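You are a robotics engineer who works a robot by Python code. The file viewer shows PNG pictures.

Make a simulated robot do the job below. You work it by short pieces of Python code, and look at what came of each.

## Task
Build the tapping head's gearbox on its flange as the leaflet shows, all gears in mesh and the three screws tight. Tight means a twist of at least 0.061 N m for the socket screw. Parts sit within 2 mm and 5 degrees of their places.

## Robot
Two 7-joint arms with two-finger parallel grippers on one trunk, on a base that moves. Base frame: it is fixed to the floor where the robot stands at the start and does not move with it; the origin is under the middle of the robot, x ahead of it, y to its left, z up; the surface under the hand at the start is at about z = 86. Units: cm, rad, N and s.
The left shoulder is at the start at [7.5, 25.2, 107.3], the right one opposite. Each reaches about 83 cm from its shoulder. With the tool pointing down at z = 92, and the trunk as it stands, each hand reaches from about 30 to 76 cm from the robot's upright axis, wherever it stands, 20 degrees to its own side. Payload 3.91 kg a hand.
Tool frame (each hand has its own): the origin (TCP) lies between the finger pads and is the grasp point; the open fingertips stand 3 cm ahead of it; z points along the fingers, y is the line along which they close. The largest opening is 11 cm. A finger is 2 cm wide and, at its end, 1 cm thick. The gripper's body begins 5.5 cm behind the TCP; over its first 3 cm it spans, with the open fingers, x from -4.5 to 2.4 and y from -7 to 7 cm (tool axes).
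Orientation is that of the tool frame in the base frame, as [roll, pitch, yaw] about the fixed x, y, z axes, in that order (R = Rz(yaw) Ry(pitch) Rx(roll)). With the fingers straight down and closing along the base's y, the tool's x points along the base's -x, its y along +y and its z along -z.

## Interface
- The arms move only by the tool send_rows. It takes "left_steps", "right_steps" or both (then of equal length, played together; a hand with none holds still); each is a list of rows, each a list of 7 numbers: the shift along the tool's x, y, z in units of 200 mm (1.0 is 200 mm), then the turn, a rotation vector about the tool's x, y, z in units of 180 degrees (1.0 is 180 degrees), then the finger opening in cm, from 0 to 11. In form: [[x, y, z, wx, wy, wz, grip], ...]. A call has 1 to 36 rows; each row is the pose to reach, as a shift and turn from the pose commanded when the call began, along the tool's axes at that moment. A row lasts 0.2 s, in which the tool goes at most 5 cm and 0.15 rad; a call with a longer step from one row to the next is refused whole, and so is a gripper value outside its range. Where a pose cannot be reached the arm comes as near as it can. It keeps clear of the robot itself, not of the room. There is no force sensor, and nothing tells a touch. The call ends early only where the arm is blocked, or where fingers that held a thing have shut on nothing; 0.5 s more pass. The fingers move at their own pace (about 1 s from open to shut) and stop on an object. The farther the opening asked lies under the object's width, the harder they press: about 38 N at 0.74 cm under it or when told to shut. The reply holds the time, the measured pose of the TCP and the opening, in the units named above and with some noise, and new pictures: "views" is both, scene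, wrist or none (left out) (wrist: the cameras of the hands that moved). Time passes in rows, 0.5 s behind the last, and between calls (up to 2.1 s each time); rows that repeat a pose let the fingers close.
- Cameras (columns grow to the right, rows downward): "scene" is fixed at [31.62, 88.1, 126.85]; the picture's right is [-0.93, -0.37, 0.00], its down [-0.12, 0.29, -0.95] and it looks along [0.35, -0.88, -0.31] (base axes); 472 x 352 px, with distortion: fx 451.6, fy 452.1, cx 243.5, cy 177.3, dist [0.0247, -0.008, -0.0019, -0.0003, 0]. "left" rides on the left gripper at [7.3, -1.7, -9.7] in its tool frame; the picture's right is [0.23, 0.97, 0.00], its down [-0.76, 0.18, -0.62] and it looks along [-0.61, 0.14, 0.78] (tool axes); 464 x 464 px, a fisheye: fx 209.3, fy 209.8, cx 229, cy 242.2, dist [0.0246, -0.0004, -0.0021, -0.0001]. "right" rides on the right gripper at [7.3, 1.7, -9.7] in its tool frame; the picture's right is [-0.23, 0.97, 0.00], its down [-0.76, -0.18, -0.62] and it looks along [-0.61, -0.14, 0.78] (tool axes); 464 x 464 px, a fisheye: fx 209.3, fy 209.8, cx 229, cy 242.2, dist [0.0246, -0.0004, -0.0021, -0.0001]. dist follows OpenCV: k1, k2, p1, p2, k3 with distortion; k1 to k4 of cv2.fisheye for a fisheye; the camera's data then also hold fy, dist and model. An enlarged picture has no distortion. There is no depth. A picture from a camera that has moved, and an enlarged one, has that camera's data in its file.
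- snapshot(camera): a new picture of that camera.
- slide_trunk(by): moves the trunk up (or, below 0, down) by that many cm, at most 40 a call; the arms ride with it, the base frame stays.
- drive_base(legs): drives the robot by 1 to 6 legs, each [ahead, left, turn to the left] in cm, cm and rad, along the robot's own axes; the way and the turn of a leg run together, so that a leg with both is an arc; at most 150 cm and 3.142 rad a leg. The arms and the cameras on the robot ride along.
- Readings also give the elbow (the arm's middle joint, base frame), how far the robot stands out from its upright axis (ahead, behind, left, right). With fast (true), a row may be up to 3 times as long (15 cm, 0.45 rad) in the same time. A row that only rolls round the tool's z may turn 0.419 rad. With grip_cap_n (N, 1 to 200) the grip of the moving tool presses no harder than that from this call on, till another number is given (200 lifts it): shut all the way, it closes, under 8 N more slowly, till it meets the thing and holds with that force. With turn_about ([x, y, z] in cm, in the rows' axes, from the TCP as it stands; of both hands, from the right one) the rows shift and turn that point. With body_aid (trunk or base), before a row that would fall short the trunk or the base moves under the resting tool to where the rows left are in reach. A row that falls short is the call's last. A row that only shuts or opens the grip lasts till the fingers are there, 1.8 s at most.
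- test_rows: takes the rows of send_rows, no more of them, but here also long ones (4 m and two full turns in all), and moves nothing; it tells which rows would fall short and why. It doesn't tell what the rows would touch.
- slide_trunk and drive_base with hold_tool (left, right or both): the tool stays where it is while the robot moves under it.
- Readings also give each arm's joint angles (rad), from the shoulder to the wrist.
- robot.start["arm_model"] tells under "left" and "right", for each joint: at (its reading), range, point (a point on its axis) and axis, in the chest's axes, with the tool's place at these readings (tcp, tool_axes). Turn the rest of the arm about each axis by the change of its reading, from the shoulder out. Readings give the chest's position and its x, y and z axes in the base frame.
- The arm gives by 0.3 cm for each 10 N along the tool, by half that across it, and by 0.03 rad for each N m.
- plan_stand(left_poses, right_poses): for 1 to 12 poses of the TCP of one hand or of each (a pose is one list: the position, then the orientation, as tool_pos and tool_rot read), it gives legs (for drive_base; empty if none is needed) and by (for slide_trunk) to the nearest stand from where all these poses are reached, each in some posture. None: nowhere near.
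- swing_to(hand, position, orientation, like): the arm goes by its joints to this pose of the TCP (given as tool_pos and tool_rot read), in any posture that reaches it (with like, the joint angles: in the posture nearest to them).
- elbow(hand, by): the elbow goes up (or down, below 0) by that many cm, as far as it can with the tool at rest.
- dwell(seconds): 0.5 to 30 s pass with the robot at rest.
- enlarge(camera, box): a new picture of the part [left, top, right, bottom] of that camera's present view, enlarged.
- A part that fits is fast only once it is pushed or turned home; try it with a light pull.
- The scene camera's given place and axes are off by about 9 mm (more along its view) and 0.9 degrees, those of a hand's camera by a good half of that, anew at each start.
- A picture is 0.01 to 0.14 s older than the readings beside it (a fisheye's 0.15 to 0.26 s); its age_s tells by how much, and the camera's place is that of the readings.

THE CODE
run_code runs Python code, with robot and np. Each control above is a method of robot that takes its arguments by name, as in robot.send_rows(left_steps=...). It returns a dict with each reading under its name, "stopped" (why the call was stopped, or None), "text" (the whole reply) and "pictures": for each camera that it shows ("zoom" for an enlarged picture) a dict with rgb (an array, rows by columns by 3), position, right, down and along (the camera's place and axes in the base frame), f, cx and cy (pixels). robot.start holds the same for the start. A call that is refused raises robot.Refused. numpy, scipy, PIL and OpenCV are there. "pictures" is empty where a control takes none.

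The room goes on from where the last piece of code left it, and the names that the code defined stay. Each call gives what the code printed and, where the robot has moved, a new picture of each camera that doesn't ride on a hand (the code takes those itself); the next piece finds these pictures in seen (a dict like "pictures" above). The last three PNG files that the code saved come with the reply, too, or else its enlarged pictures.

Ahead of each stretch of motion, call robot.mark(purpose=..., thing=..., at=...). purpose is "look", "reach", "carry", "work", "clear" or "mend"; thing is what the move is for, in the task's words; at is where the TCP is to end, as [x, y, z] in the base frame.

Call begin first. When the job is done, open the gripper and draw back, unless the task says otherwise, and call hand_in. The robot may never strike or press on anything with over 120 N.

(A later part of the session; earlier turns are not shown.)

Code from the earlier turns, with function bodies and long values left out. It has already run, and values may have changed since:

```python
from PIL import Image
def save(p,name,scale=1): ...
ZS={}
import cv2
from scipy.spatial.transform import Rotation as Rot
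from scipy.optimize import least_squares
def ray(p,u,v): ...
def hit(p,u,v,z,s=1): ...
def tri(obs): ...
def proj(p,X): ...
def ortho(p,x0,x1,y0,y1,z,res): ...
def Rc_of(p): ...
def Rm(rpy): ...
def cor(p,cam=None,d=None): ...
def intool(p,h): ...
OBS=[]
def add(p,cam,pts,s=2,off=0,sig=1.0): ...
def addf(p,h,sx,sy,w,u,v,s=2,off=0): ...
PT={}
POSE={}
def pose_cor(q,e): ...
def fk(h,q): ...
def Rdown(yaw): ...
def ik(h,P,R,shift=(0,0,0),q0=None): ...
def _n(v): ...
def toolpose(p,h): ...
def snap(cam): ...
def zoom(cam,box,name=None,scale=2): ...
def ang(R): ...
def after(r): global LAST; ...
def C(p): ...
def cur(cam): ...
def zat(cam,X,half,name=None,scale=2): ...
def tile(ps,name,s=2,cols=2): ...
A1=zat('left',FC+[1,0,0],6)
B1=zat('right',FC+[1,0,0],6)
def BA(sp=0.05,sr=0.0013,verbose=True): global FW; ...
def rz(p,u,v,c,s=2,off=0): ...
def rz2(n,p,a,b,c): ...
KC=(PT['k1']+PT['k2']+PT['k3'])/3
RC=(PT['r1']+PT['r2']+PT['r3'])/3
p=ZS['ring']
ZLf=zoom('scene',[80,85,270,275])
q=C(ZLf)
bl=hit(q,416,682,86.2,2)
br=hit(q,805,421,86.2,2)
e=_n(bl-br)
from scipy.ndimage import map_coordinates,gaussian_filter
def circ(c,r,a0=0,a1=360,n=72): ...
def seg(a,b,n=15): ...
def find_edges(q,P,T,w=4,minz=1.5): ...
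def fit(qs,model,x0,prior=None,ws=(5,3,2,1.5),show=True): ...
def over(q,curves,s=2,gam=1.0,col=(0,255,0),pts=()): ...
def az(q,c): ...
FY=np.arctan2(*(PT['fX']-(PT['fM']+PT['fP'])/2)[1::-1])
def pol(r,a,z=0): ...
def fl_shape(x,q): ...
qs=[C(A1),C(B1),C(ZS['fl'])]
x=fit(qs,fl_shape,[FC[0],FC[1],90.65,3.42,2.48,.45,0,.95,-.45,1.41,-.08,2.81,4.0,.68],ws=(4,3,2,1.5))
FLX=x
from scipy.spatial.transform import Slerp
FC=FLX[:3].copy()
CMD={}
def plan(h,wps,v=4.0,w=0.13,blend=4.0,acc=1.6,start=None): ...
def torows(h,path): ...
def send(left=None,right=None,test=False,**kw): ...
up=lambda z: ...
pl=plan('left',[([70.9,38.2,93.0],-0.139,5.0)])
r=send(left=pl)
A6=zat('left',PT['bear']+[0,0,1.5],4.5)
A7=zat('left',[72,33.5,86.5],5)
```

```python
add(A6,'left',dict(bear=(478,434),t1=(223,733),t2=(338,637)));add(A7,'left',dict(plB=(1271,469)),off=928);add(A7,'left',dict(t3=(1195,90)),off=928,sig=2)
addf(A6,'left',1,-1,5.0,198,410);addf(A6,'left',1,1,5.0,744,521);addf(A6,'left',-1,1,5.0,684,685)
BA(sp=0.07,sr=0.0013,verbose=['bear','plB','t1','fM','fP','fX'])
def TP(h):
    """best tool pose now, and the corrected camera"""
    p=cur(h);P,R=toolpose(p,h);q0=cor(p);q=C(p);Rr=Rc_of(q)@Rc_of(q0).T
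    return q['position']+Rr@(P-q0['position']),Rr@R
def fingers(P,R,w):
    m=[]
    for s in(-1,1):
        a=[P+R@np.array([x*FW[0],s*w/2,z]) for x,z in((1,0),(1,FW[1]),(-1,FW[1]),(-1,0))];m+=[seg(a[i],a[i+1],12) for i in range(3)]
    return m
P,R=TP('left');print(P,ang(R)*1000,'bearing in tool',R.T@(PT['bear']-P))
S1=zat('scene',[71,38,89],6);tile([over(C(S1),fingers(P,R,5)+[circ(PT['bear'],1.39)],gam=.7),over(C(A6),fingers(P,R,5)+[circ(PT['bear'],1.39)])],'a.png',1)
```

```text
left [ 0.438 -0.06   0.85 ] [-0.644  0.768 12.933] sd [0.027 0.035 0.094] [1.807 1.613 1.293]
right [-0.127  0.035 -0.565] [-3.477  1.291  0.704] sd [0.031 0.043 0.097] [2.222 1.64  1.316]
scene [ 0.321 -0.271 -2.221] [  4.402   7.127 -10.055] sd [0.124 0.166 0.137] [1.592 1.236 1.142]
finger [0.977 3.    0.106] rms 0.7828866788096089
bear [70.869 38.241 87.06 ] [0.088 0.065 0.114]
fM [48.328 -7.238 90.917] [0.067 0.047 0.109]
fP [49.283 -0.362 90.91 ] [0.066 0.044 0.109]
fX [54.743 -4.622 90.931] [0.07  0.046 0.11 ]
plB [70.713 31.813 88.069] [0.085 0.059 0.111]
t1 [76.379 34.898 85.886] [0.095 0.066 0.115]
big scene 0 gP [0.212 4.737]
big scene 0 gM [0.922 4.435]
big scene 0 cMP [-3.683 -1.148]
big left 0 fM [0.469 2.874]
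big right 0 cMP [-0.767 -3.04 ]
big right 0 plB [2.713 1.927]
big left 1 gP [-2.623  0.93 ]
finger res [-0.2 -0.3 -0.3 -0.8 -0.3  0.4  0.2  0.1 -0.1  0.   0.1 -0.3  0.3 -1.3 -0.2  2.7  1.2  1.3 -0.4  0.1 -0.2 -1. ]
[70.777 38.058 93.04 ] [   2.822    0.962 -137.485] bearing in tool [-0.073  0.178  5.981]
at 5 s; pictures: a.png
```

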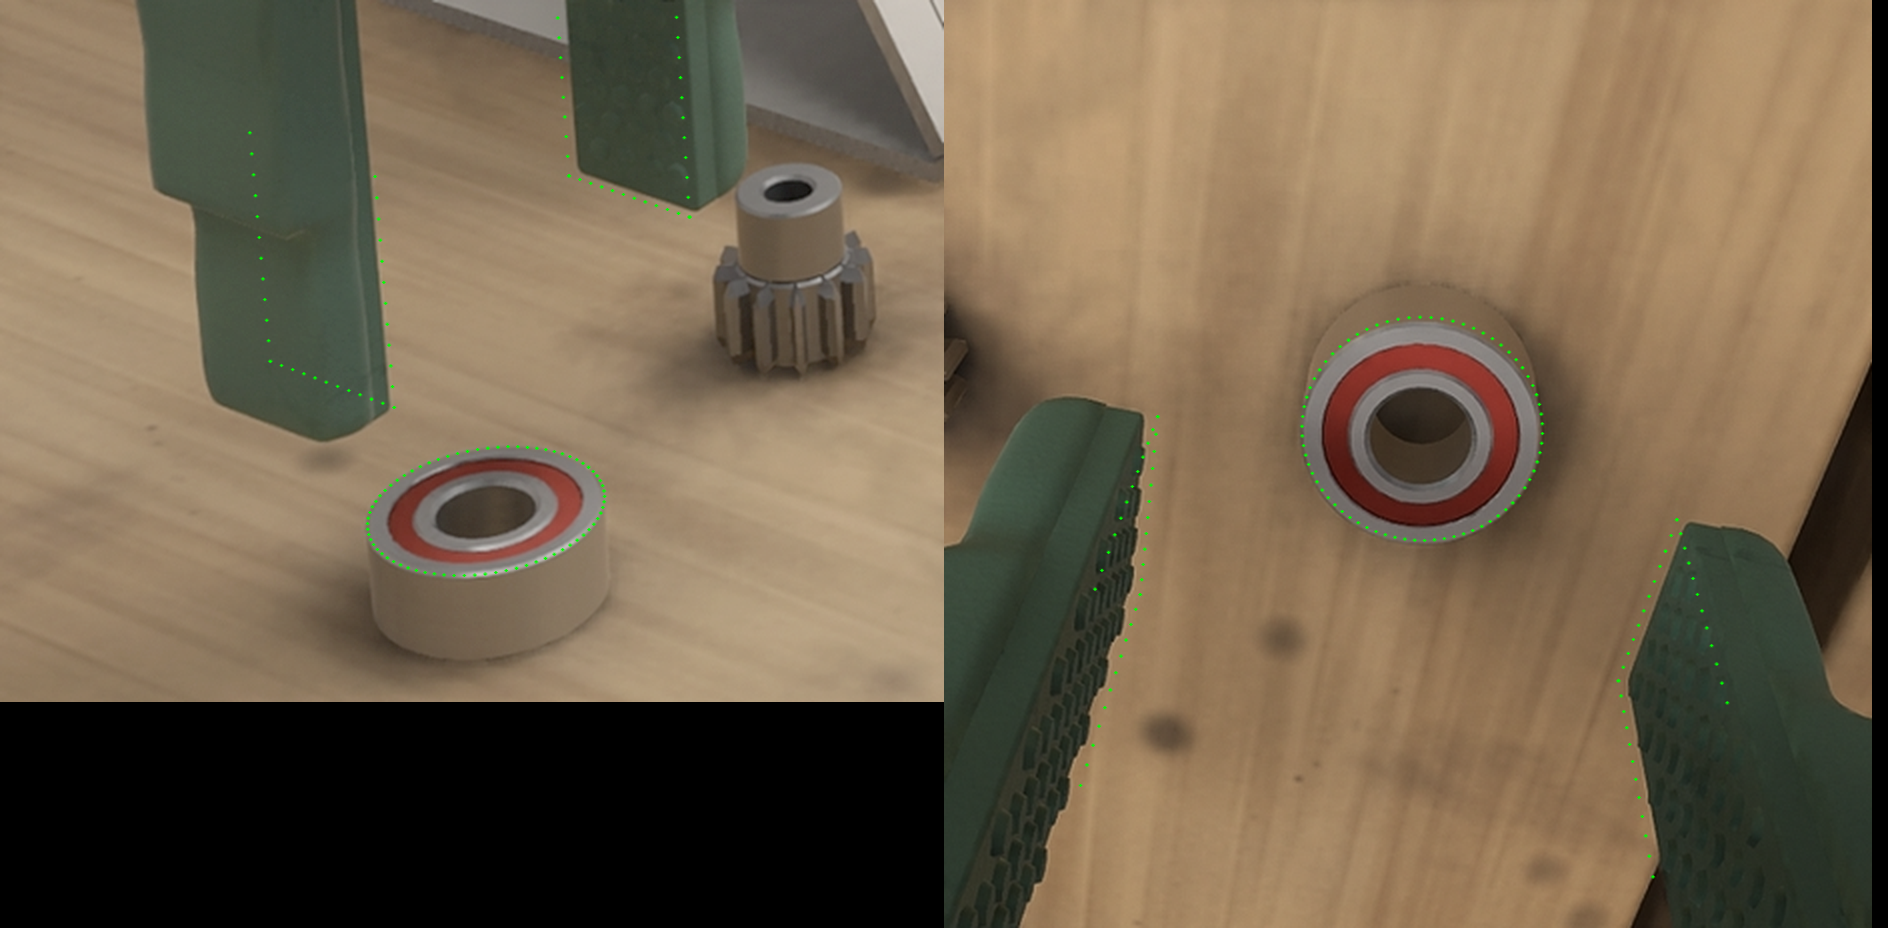

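```python
def rel(h,d): return CMD[h][0]+CMD[h][1]@np.array(d,float)
def hold(path,g,n=1): return path+[(path[-1][0],path[-1][1],g)]*n
def fingers(P,R,w):
    m=[]
    for s in(-1,1):
        a=[P+R@np.array([x*FW[0],s*(w/2+FW[2]),z]) for x,z in((1,0),(1,FW[1]),(-1,FW[1]),(-1,0))];m+=[seg(a[i],a[i+1],12) for i in range(3)]
    return m
tg=rel('left',[-0.08,0.18,3.44])
robot.mark(purpose='reach',thing='bearing',at=tg.tolist())
r=send(left=hold(plan('left',[(tg,None,4.0,2.0)]),0.0),grip_cap_n=15)
A8=zat('left',PT['bear'],3.2);S2=zat('scene',[71,38,88],6);tile([A8,S2],'a.png')
```

```text
4 rows; cmd left [71.004 38.367 89.56 ] [  -0.    0. -139.] 0.0
t 6.8 stopped None
left cam [70.899 38.46  89.579] [  -2.3   -1.4 -139. ] read [71.05, 38.39, 89.61] [  -1.   -3. -140.] grip 2.7
right cam [ 50.213 -15.361 113.977] [-0.7 -2.2  0.7] read [50.2, -15.44, 113.96] [-1. -1.  2.] grip 11.02
at 7 s; pictures: scene, a.png
```

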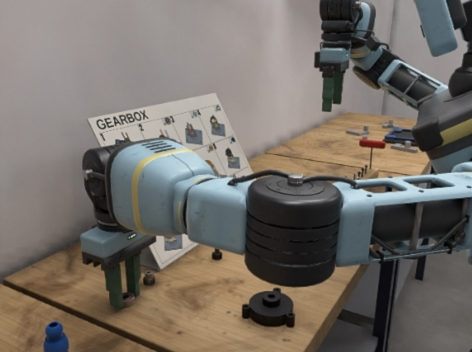

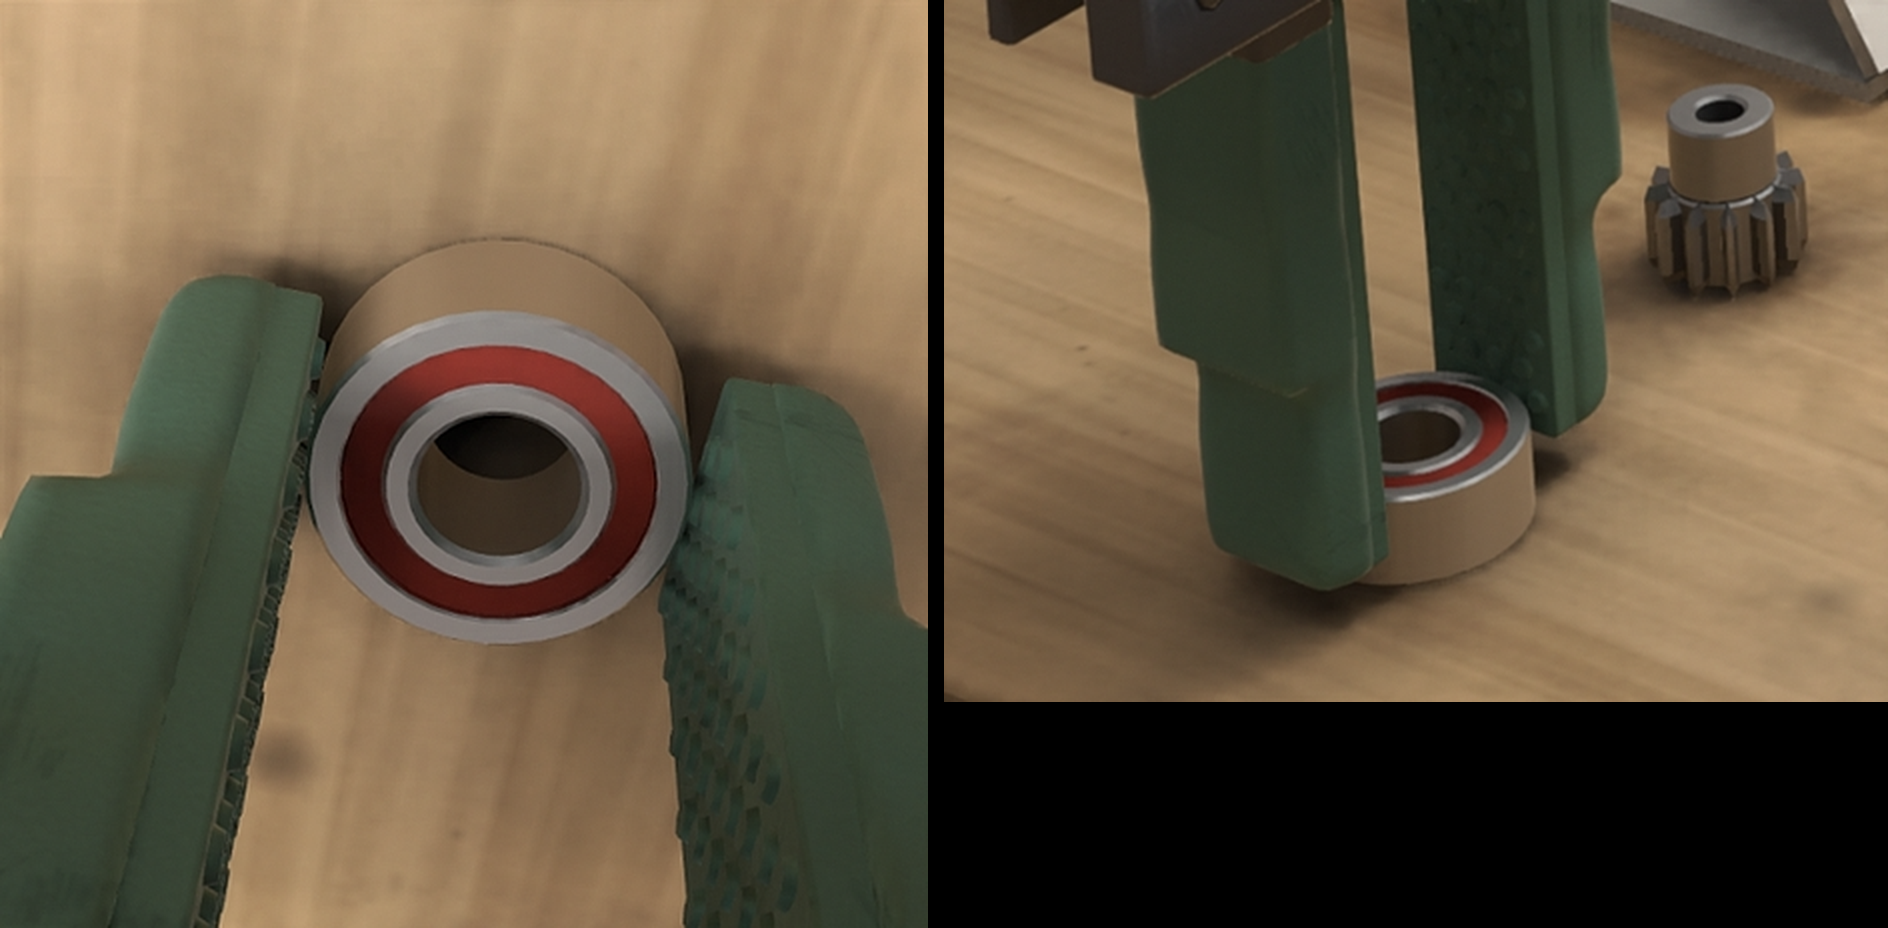

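```python
def T(p): return cor(intool(p,p['cam']))
def bear_m(x,q): return [circ(x[:3],x[3]),circ(x[:3],x[4])]
xa=fit([T(A6)],bear_m,[-.07,.18,5.98,1.16,.83],prior=[1,1,1e-4,1,1])
xb=fit([T(A8)],bear_m,[0,0,2.54,xa[3],xa[4]],prior=[1,1,1,1e-5,1e-5])
FC=(PT['fM']+PT['fP']+PT['fX'])/3+[0.02,0,0]
tg=np.array([FC[0],FC[1],96.2])
robot.mark(purpose='carry',thing='bearing',at=[FC[0],FC[1],94.3])
r=send(left=plan('left',[(CMD['left'][0]+up(8),None,None),([FC[0],FC[1],99.5],None,None),(tg,None,None,2.0)]))
A9=zat('left',FC+up(1),5.0);S3=zat('scene',FC+up(2),8.5);B6=zat('right',FC+up(1.5),5);tile([A9,B6],'a.png');save(S3,'b.png',2)
```

```text
fit [-0.126  0.169  5.98   1.15   0.839] n 148 med px 0.24
fit [ 0.008 -0.02   2.483  1.15   0.839] n 143 med px 0.33
18 rows; cmd left [50.805 -4.074 96.2  ] [  -0.    0. -139.] 0.0
t 10.8 stopped None
left cam [50.584 -4.114 96.271] [  -2.3   -3.  -138.2] read [50.77, -4.06, 96.37] [  -1.   -3. -138.] grip 2.69
right cam [ 50.213 -15.371 113.977] [-0.6 -2.2  0.7] read [50.2, -15.45, 113.96] [-1. -1.  2.] grip 11.02
at 11 s; pictures: scene, a.png, b.png
```

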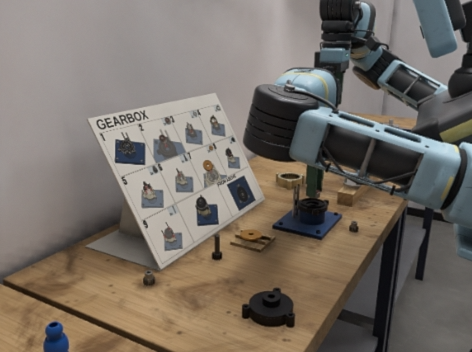

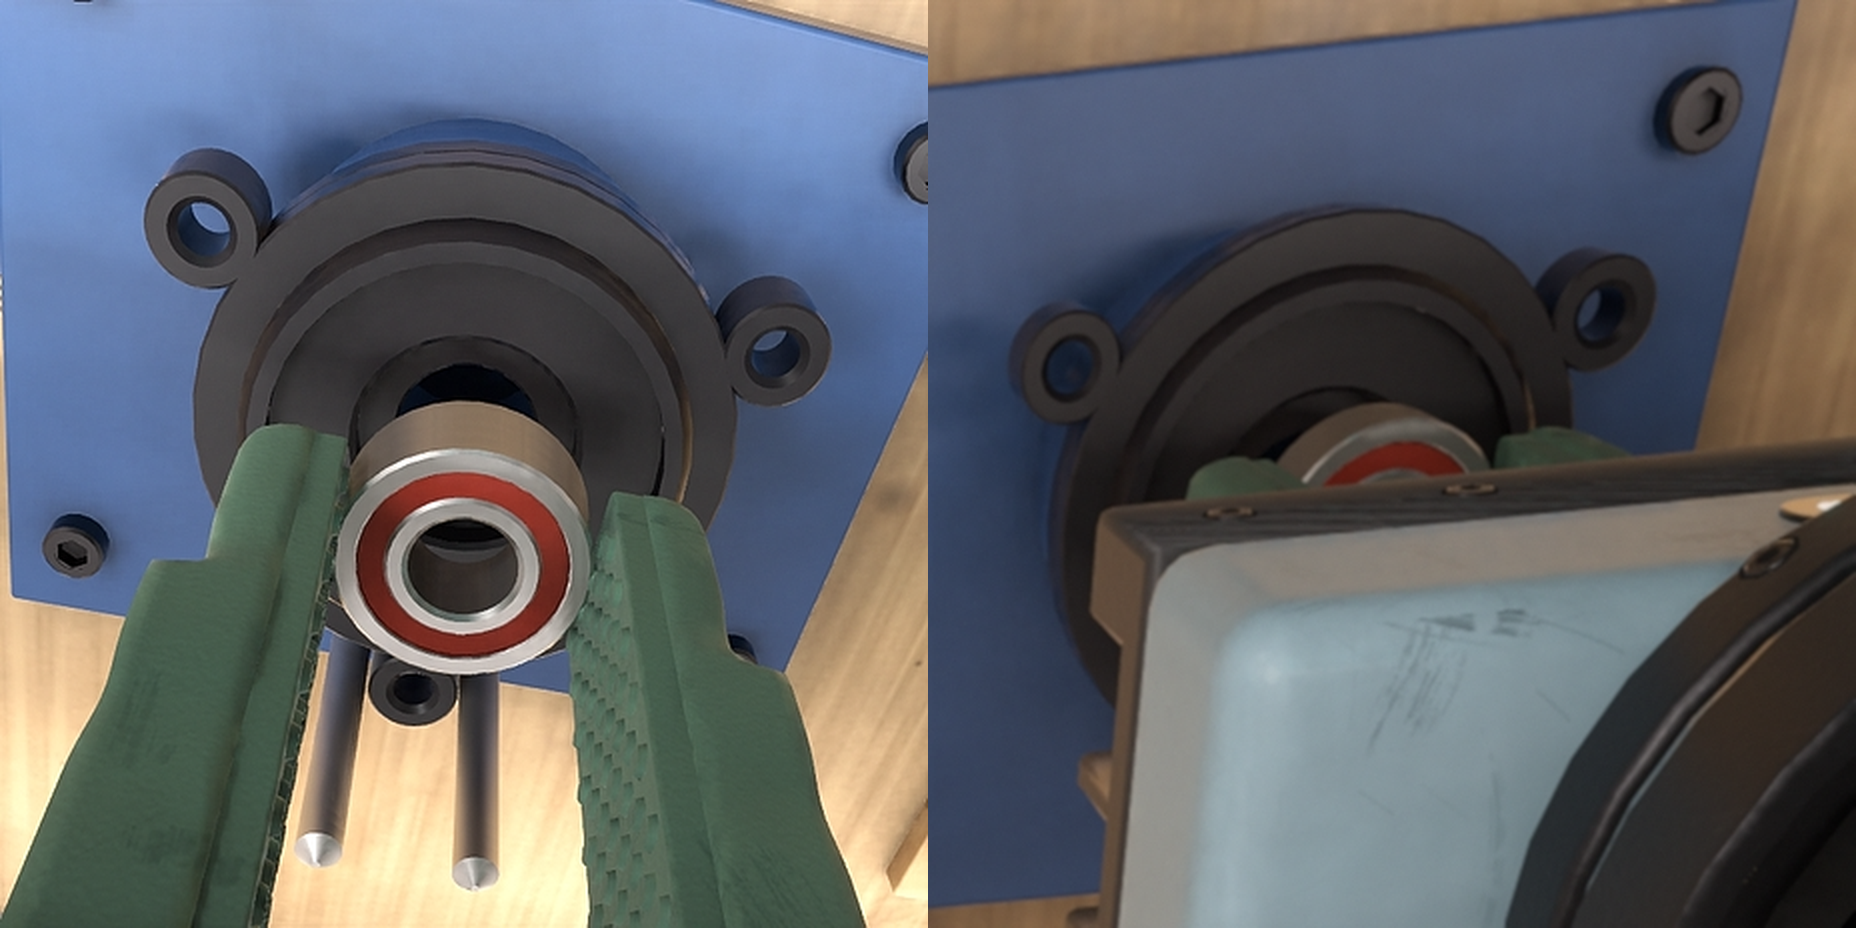

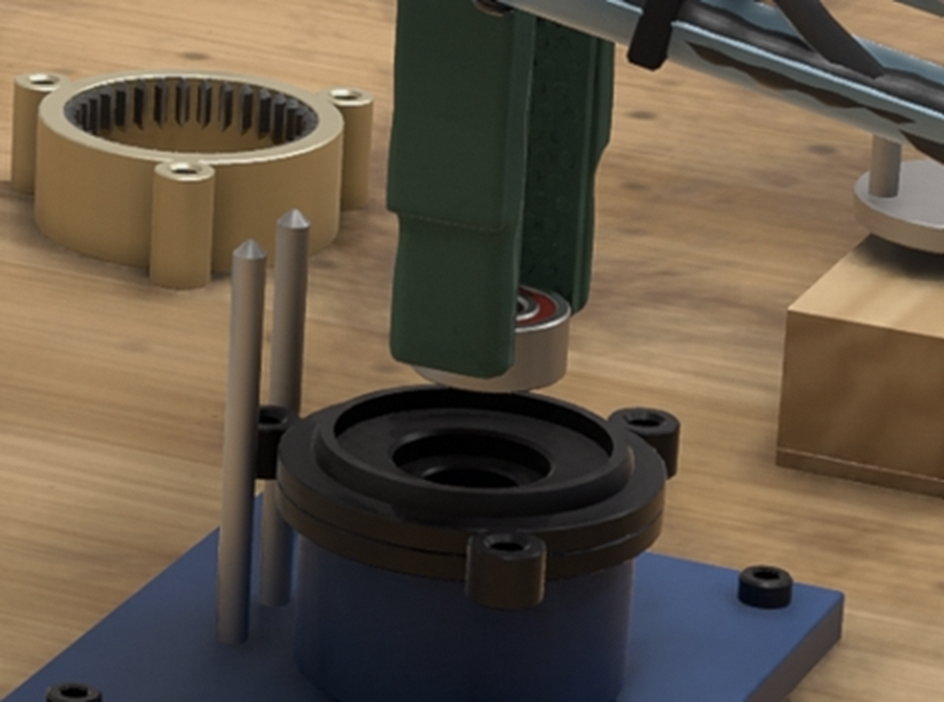

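```python
add(A9,'left',dict(fM=(202,229),fP=(777,354),fX=(412,692),bPM=(70,552),gM=(316,860),gP=(476,887)),sig=1.5)
# pin tips were clicked at the cone's base in the far views: drop those
OBS=[o for o in OBS if not(o[1] in('gM','gP') and o[0]['cam']!='scene' and o[0]['stop']<2)]
BA(sp=0.07,sr=0.0016,verbose=['bear','plB','t1','fM','fP','fX','gM','gP'])
FC=(PT['fM']+PT['fP']+PT['fX'])/3
def lugs_m(x,q):
    c=x[:3];m=[]
    for k in(1,2): m+=[circ(c+pol(4.009,x[3]+k*2*np.pi/3),x[4],n=36),circ(c+pol(4.009,x[3]+k*2*np.pi/3),x[5],n=24)]
    m+=[circ(c+pol(4.009,x[3]),x[4],-80,70,20),circ(c,x[6],120,220,30),circ(c,x[7],110,230,30)]
    return m
xf=fit([C(A9)],lugs_m,list(FC)+[FY,.635,.38,3.426,2.842],prior=[1,1,1,1,.05,.05,.03,.03],ws=(4,3,2))
P,R=TP('left');print('tool',P,ang(R)*1000)
xb=fit([T(A9)],bear_m,xb,prior=[1,1,1,1e-5,1e-5]);Bw=P+R@xb[:3];print('bearing top world',Bw,'flange',xf[:3],FC)
cv=[circ(Bw,1.4,60,200,20),circ(Bw-up(1.18),1.4,10,190,30),circ(xf[:3],1.52),circ(xf[:3]+up(.38),2.5)]
tile([over(C(A9),lugs_m(xf,None)+[circ(Bw,1.15)]),over(C(S3),cv,gam=.6)],'a.png',1)
```

```text
left [ 0.432 -0.051  0.858] [-0.042  1.083 13.416] sd [0.029 0.036 0.094] [1.894 1.742 1.308]
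right [-0.138  0.036 -0.548] [-3.22   1.799  1.024] sd [0.033 0.045 0.097] [2.363 1.772 1.408]
scene [ 0.287 -0.241 -2.261] [  4.13    7.455 -10.436] sd [0.125 0.167 0.141] [1.595 1.232 1.137]
finger [0.976 3.    0.102] rms 0.7022574770699199
bear [70.879 38.256 86.989] [0.087 0.065 0.112]
fM [48.32  -7.258 90.845] [0.064 0.043 0.108]
fP [49.275 -0.381 90.836] [0.063 0.04  0.108]
fX [54.741 -4.643 90.859] [0.067 0.042 0.108]
gM [54.672 -5.637 94.536] [0.07  0.048 0.108]
gP [54.953 -3.647 94.544] [0.069 0.047 0.107]
plB [70.721 31.821 87.999] [0.084 0.058 0.109]
t1 [76.392 34.91  85.812] [0.095 0.066 0.113]
big scene 0 cMP [-3.746 -0.991]
big left 0 fM [0.616 2.841]
big right 0 cMP [-0.762 -2.863]
big right 0 plB [2.727 1.939]
finger res [-0.2 -0.2 -0.3 -0.7 -0.4  0.2  0.2 -0.1 -0.1  0.2  0.1 -0.1  0.5 -1.4 -0.   2.7  1.3  1.3 -0.5  0.  -0.2 -1.1]
fit [50.827 -4.096 90.788 -0.135  0.654  0.397  3.453  2.852] n 202 med px 0.19
tool [50.639 -4.057 96.486] [  -1.585   -3.531 -137.943]
fit [-0.027 -0.01   2.514  1.15   0.839] n 149 med px 0.29
bearing top world [50.673 -4.074 93.972] flange [50.827 -4.096 90.788] [50.779 -4.094 90.847]
at 11 s; pictures: a.png
```

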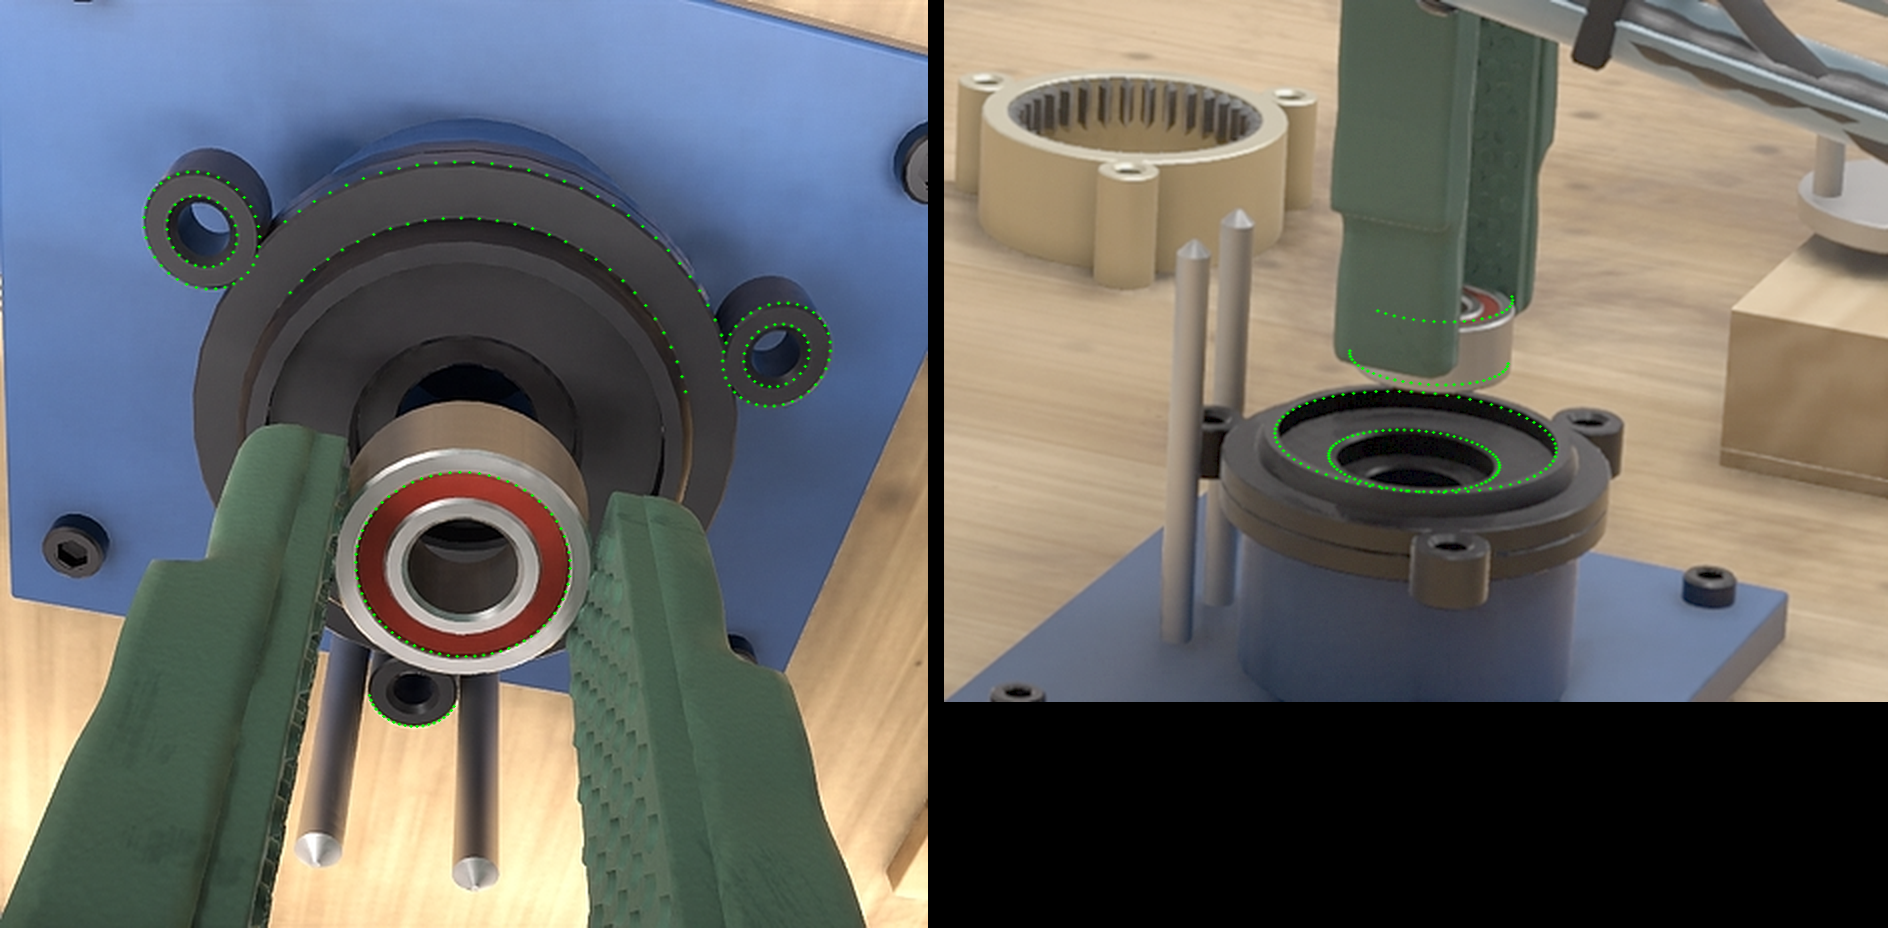

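```python
c0=CMD['left'][0].copy();tg=c0+[0.15,-0.02,-2.2]
robot.mark(purpose='carry',thing='bearing',at=tg.tolist())
r=send(left=plan('left',[(c0+[0.15,-0.02,-1.2],None,None,0.8),(tg,None,None,0.35)]))
A10=zat('left',FC+up(1),5.0);S4=zat('scene',FC+up(2),8.5);tile([A10,S4],'a.png')
def meas_fl(z):
    x=fit([C(z)],lugs_m,xf,prior=[1,1,1,1,1e-4,1e-4,1e-4,1e-4],ws=(12,8,4,2));return x
x=meas_fl(A10);P,R=TP('left');xb=fit([T(A10)],bear_m,xb,prior=[1,1,1,1e-5,1e-5]);print('bearing top rel flange',P+R@xb[:3]-x[:3],'tcp rel',P-x[:3])
```

```text
5 rows; cmd left [50.955 -4.094 94.   ] [  -0.    0. -139.] 0.0
t 12.1 stopped None
left cam [50.776 -4.065 94.194] [  -3.2   -2.1 -138.5] read [50.84, -4.08, 94.28] [  -1.   -1. -140.] grip 2.69
right cam [ 50.084 -15.398 114.032] [-1.  -1.4  0.1] read [50.1, -15.36, 113.92] [-1. -1.  2.] grip 11.02
fit [51.025 -4.061 90.451 -0.125  0.654  0.397  3.453  2.852] n 107 med px 0.38
fit [ 0.018 -0.019  2.445  1.15   0.839] n 149 med px 0.40
bearing top rel flange [-0.265 -0.027  1.298] tcp rel [-0.25  -0.003  3.743]
at 12 s; pictures: scene, a.png
```

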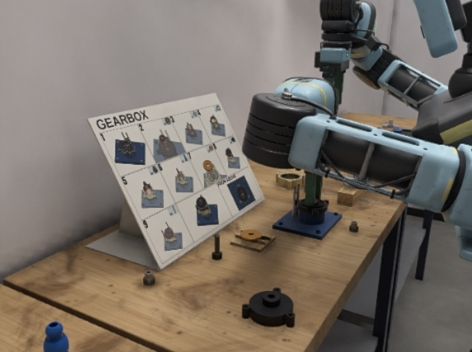

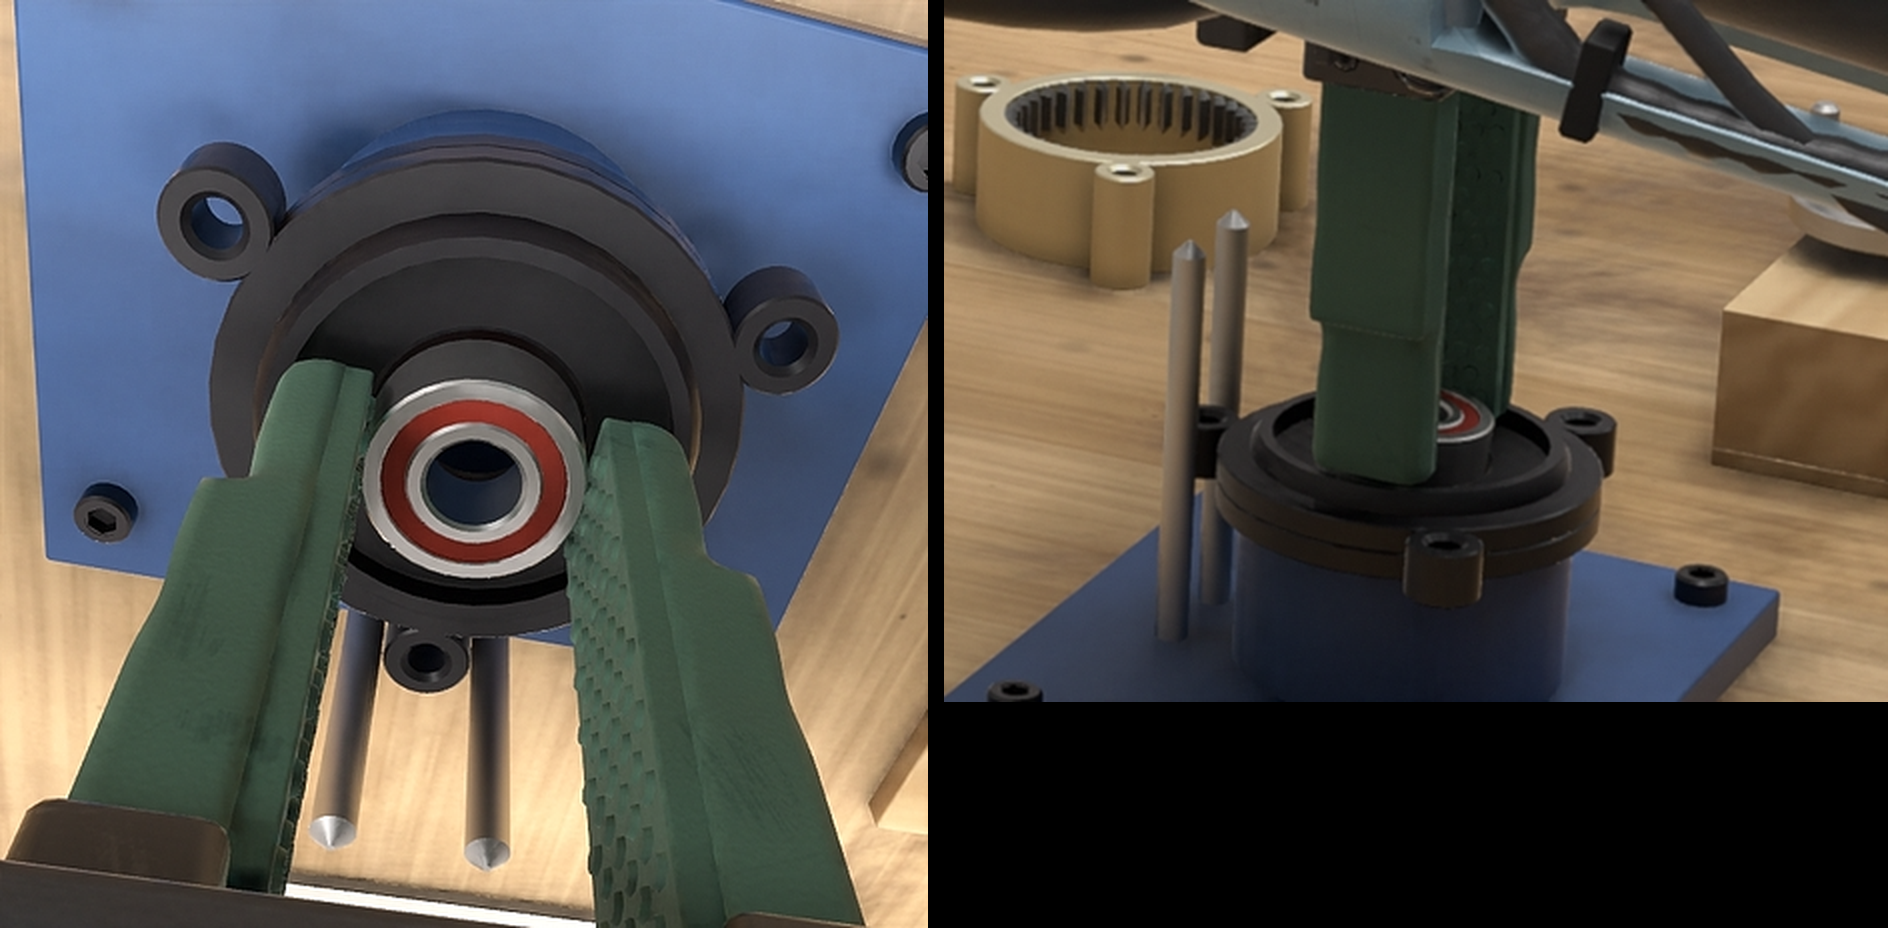

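```python
def locate(z,pts,s=2,off=0,sp=0.1,sr=0.002):
    add(z,z['cam'],pts,s,off,sig=1.5);q0=cor(z);X=np.array([PT[n] for n in pts]);uv=(np.array(list(pts.values()),float)-[off,0]+.5)/s-.5
    sol=least_squares(lambda e:np.concatenate([(proj(pose_cor(q0,e),X)-uv).ravel()/.6,e/([sp]*3+[sr]*3)]),np.zeros(6),x_scale='jac')
    POSE[(z['cam'],z['stop'])]=sol.x;print('locate',sol.x[:3],sol.x[3:]*1000,'res',(sol.fun[:-6]*.6).round(1))
locate(A10,dict(fM=(213,221),fP=(781,348),fX=(426,662),bPM=(100,518),gM=(331,845),gP=(487,868)))
x=fit([C(A10)],lugs_m,xf,prior=[1,1,1,1,1e-4,1e-4,1e-4,1e-4],ws=(3,2));P,R=TP('left');print('bearing top rel flange',P+R@xb[:3]-x[:3],'tcp rel',P-x[:3],P)
xs=fit([C(S4)],lambda x,q:[circ([x[0],FC[1],x[1]],1.15,130,230,30),circ([x[0],FC[1],x[1]],.839,140,230,20)],[50.8,91.75],ws=(3,2))
xs0=fit([C(S4)],lambda x,q:[circ([x[0],FC[1],x[1]+.38],2.507,170,220,20),circ([x[0],FC[1],x[1]+.38],2.507,-25,20,20),circ([x[0],FC[1],x[1]],3.43,-30,10,20),circ([x[0],FC[1],x[1]],3.43,195,225,20)],[50.8,90.8],ws=(3,2))
print('scene: bearing top over flange',xs-xs0)
tile([over(C(A10),lugs_m(x,None)),over(C(S4),[circ([xs[0],FC[1],xs[1]],1.15),circ([xs0[0],FC[1],xs0[1]+.38],2.507)],gam=.6)],'a.png',1)
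```

```text
locate [ 0.092 -0.035  0.229] [ 1.315 -1.297  1.012] res [ 0.1  1.4  1.6 -1.1 -0.6 -0.3  0.3  0.5 -1.1  0.  -0.4 -0.4]
fit [50.807 -4.081 90.807 -0.134  0.654  0.397  3.453  2.852] n 201 med px 0.21
bearing top rel flange [ 0.06 -0.02  1.18] tcp rel [0.072 0.    3.625] [50.879 -4.081 94.432]
fit [50.787 91.723] n 50 med px 0.74
fit [50.78  90.827] n 82 med px 0.26
scene: bearing top over flange [0.007 0.896]
at 12 s; pictures: a.png
```

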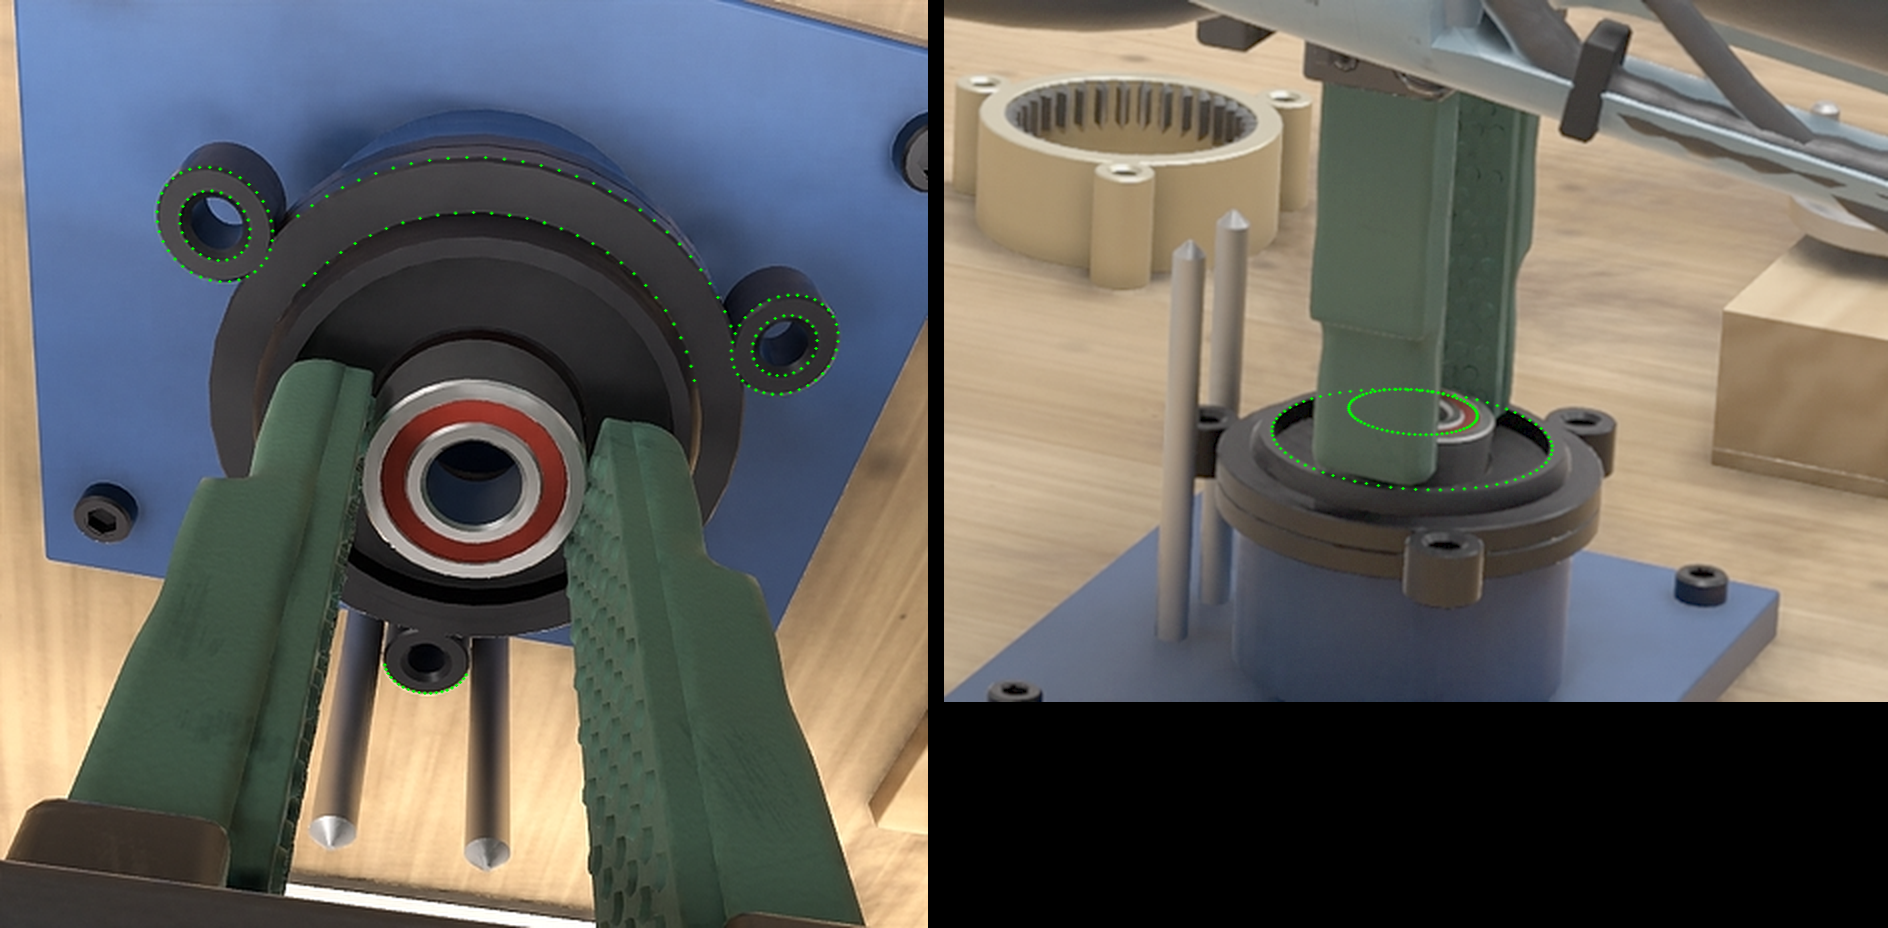

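```python
A11=zat('left',FC+up(.5),2.2);S5=zat('scene',FC+up(1),4)
q=C(A11);b=x[:3]+[0.06,-0.02,1.18]
tile([over(q,[],gam=.55),over(C(S5),[circ([xs[0],FC[1],xs[1]],1.15,n=24),circ([xs0[0],FC[1],xs0[1]],1.52,n=24)],gam=.5)],'a.png',1)
xx=fit([q],lambda x,q:[circ(x[:3],x[3]),circ(x[:3],x[4]),circ(x[:3]-up(.04),1.40,-60,60,40)],list(b)+[1.15,.839],ws=(4,3,2));print(xx[:3]-x[:3])
```

```text
fit [50.672 -4.103 92.293  1.112  0.828] n 185 med px 0.32
[-0.136 -0.022  1.486]
at 12 s; pictures: a.png
```

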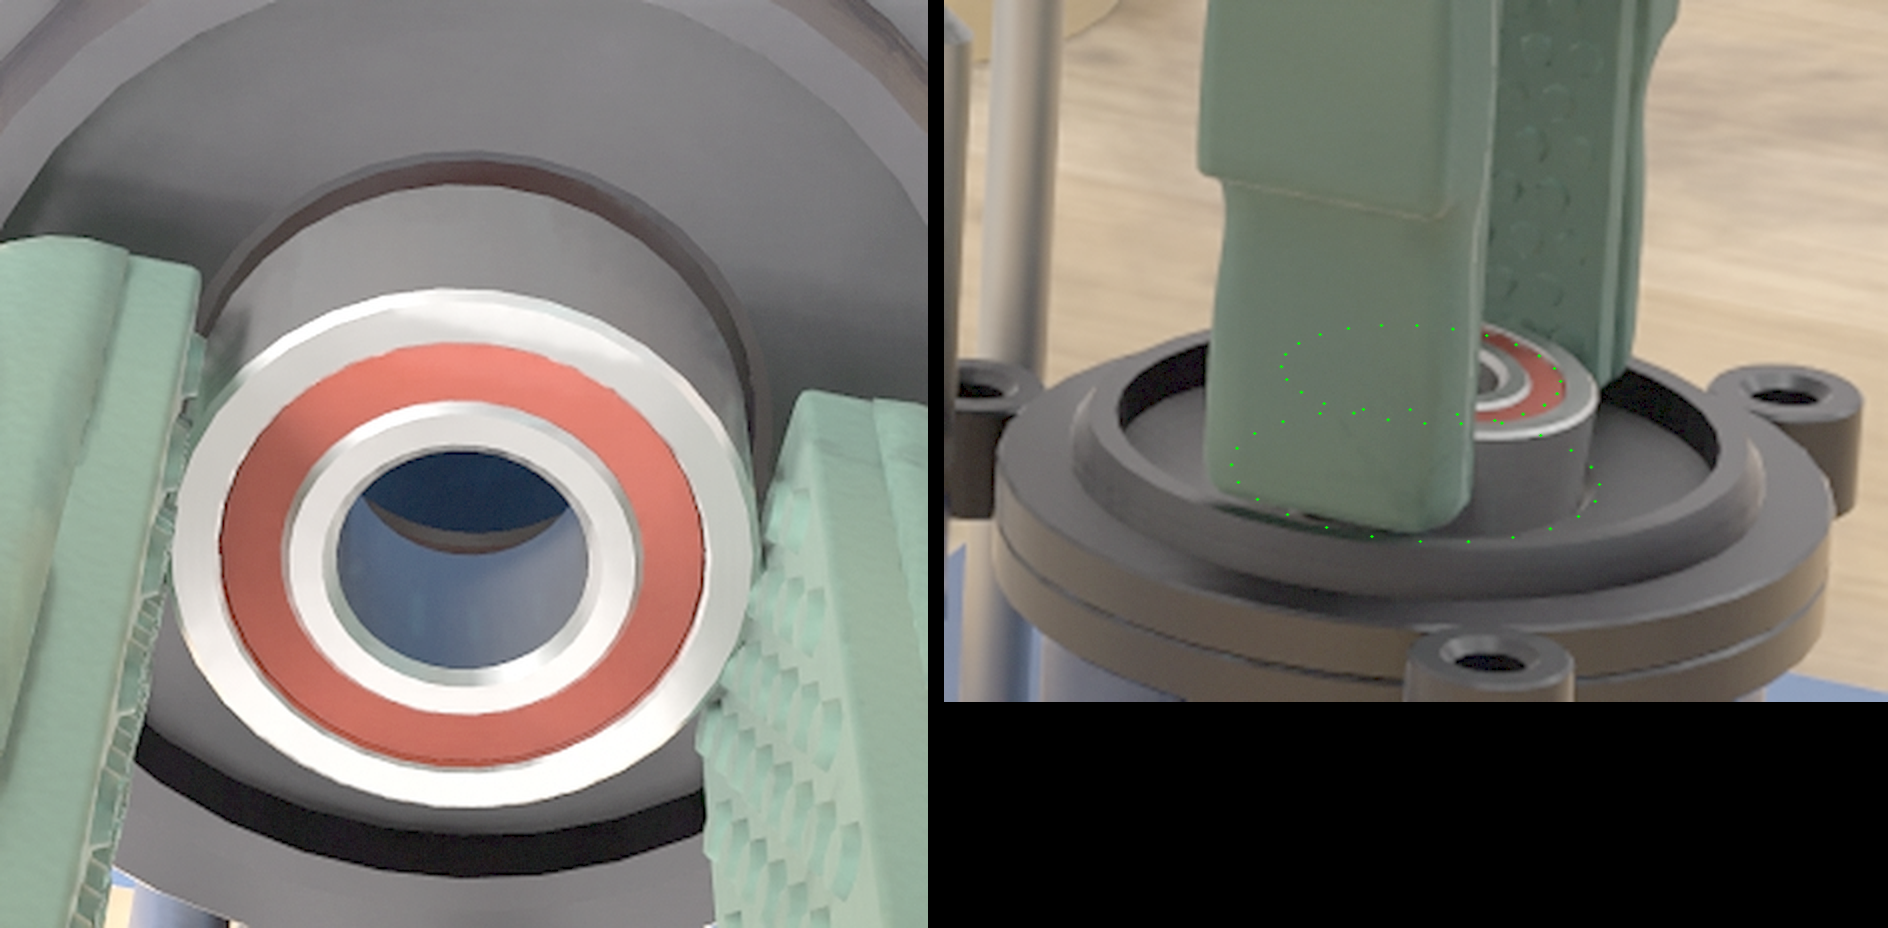

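```python
P,R=TP('left')
tile([over(C(S5),fingers(P,R,2.69),s=4,gam=.5)],'a.png',1)
```

```text
at 12 s; pictures: a.png
```

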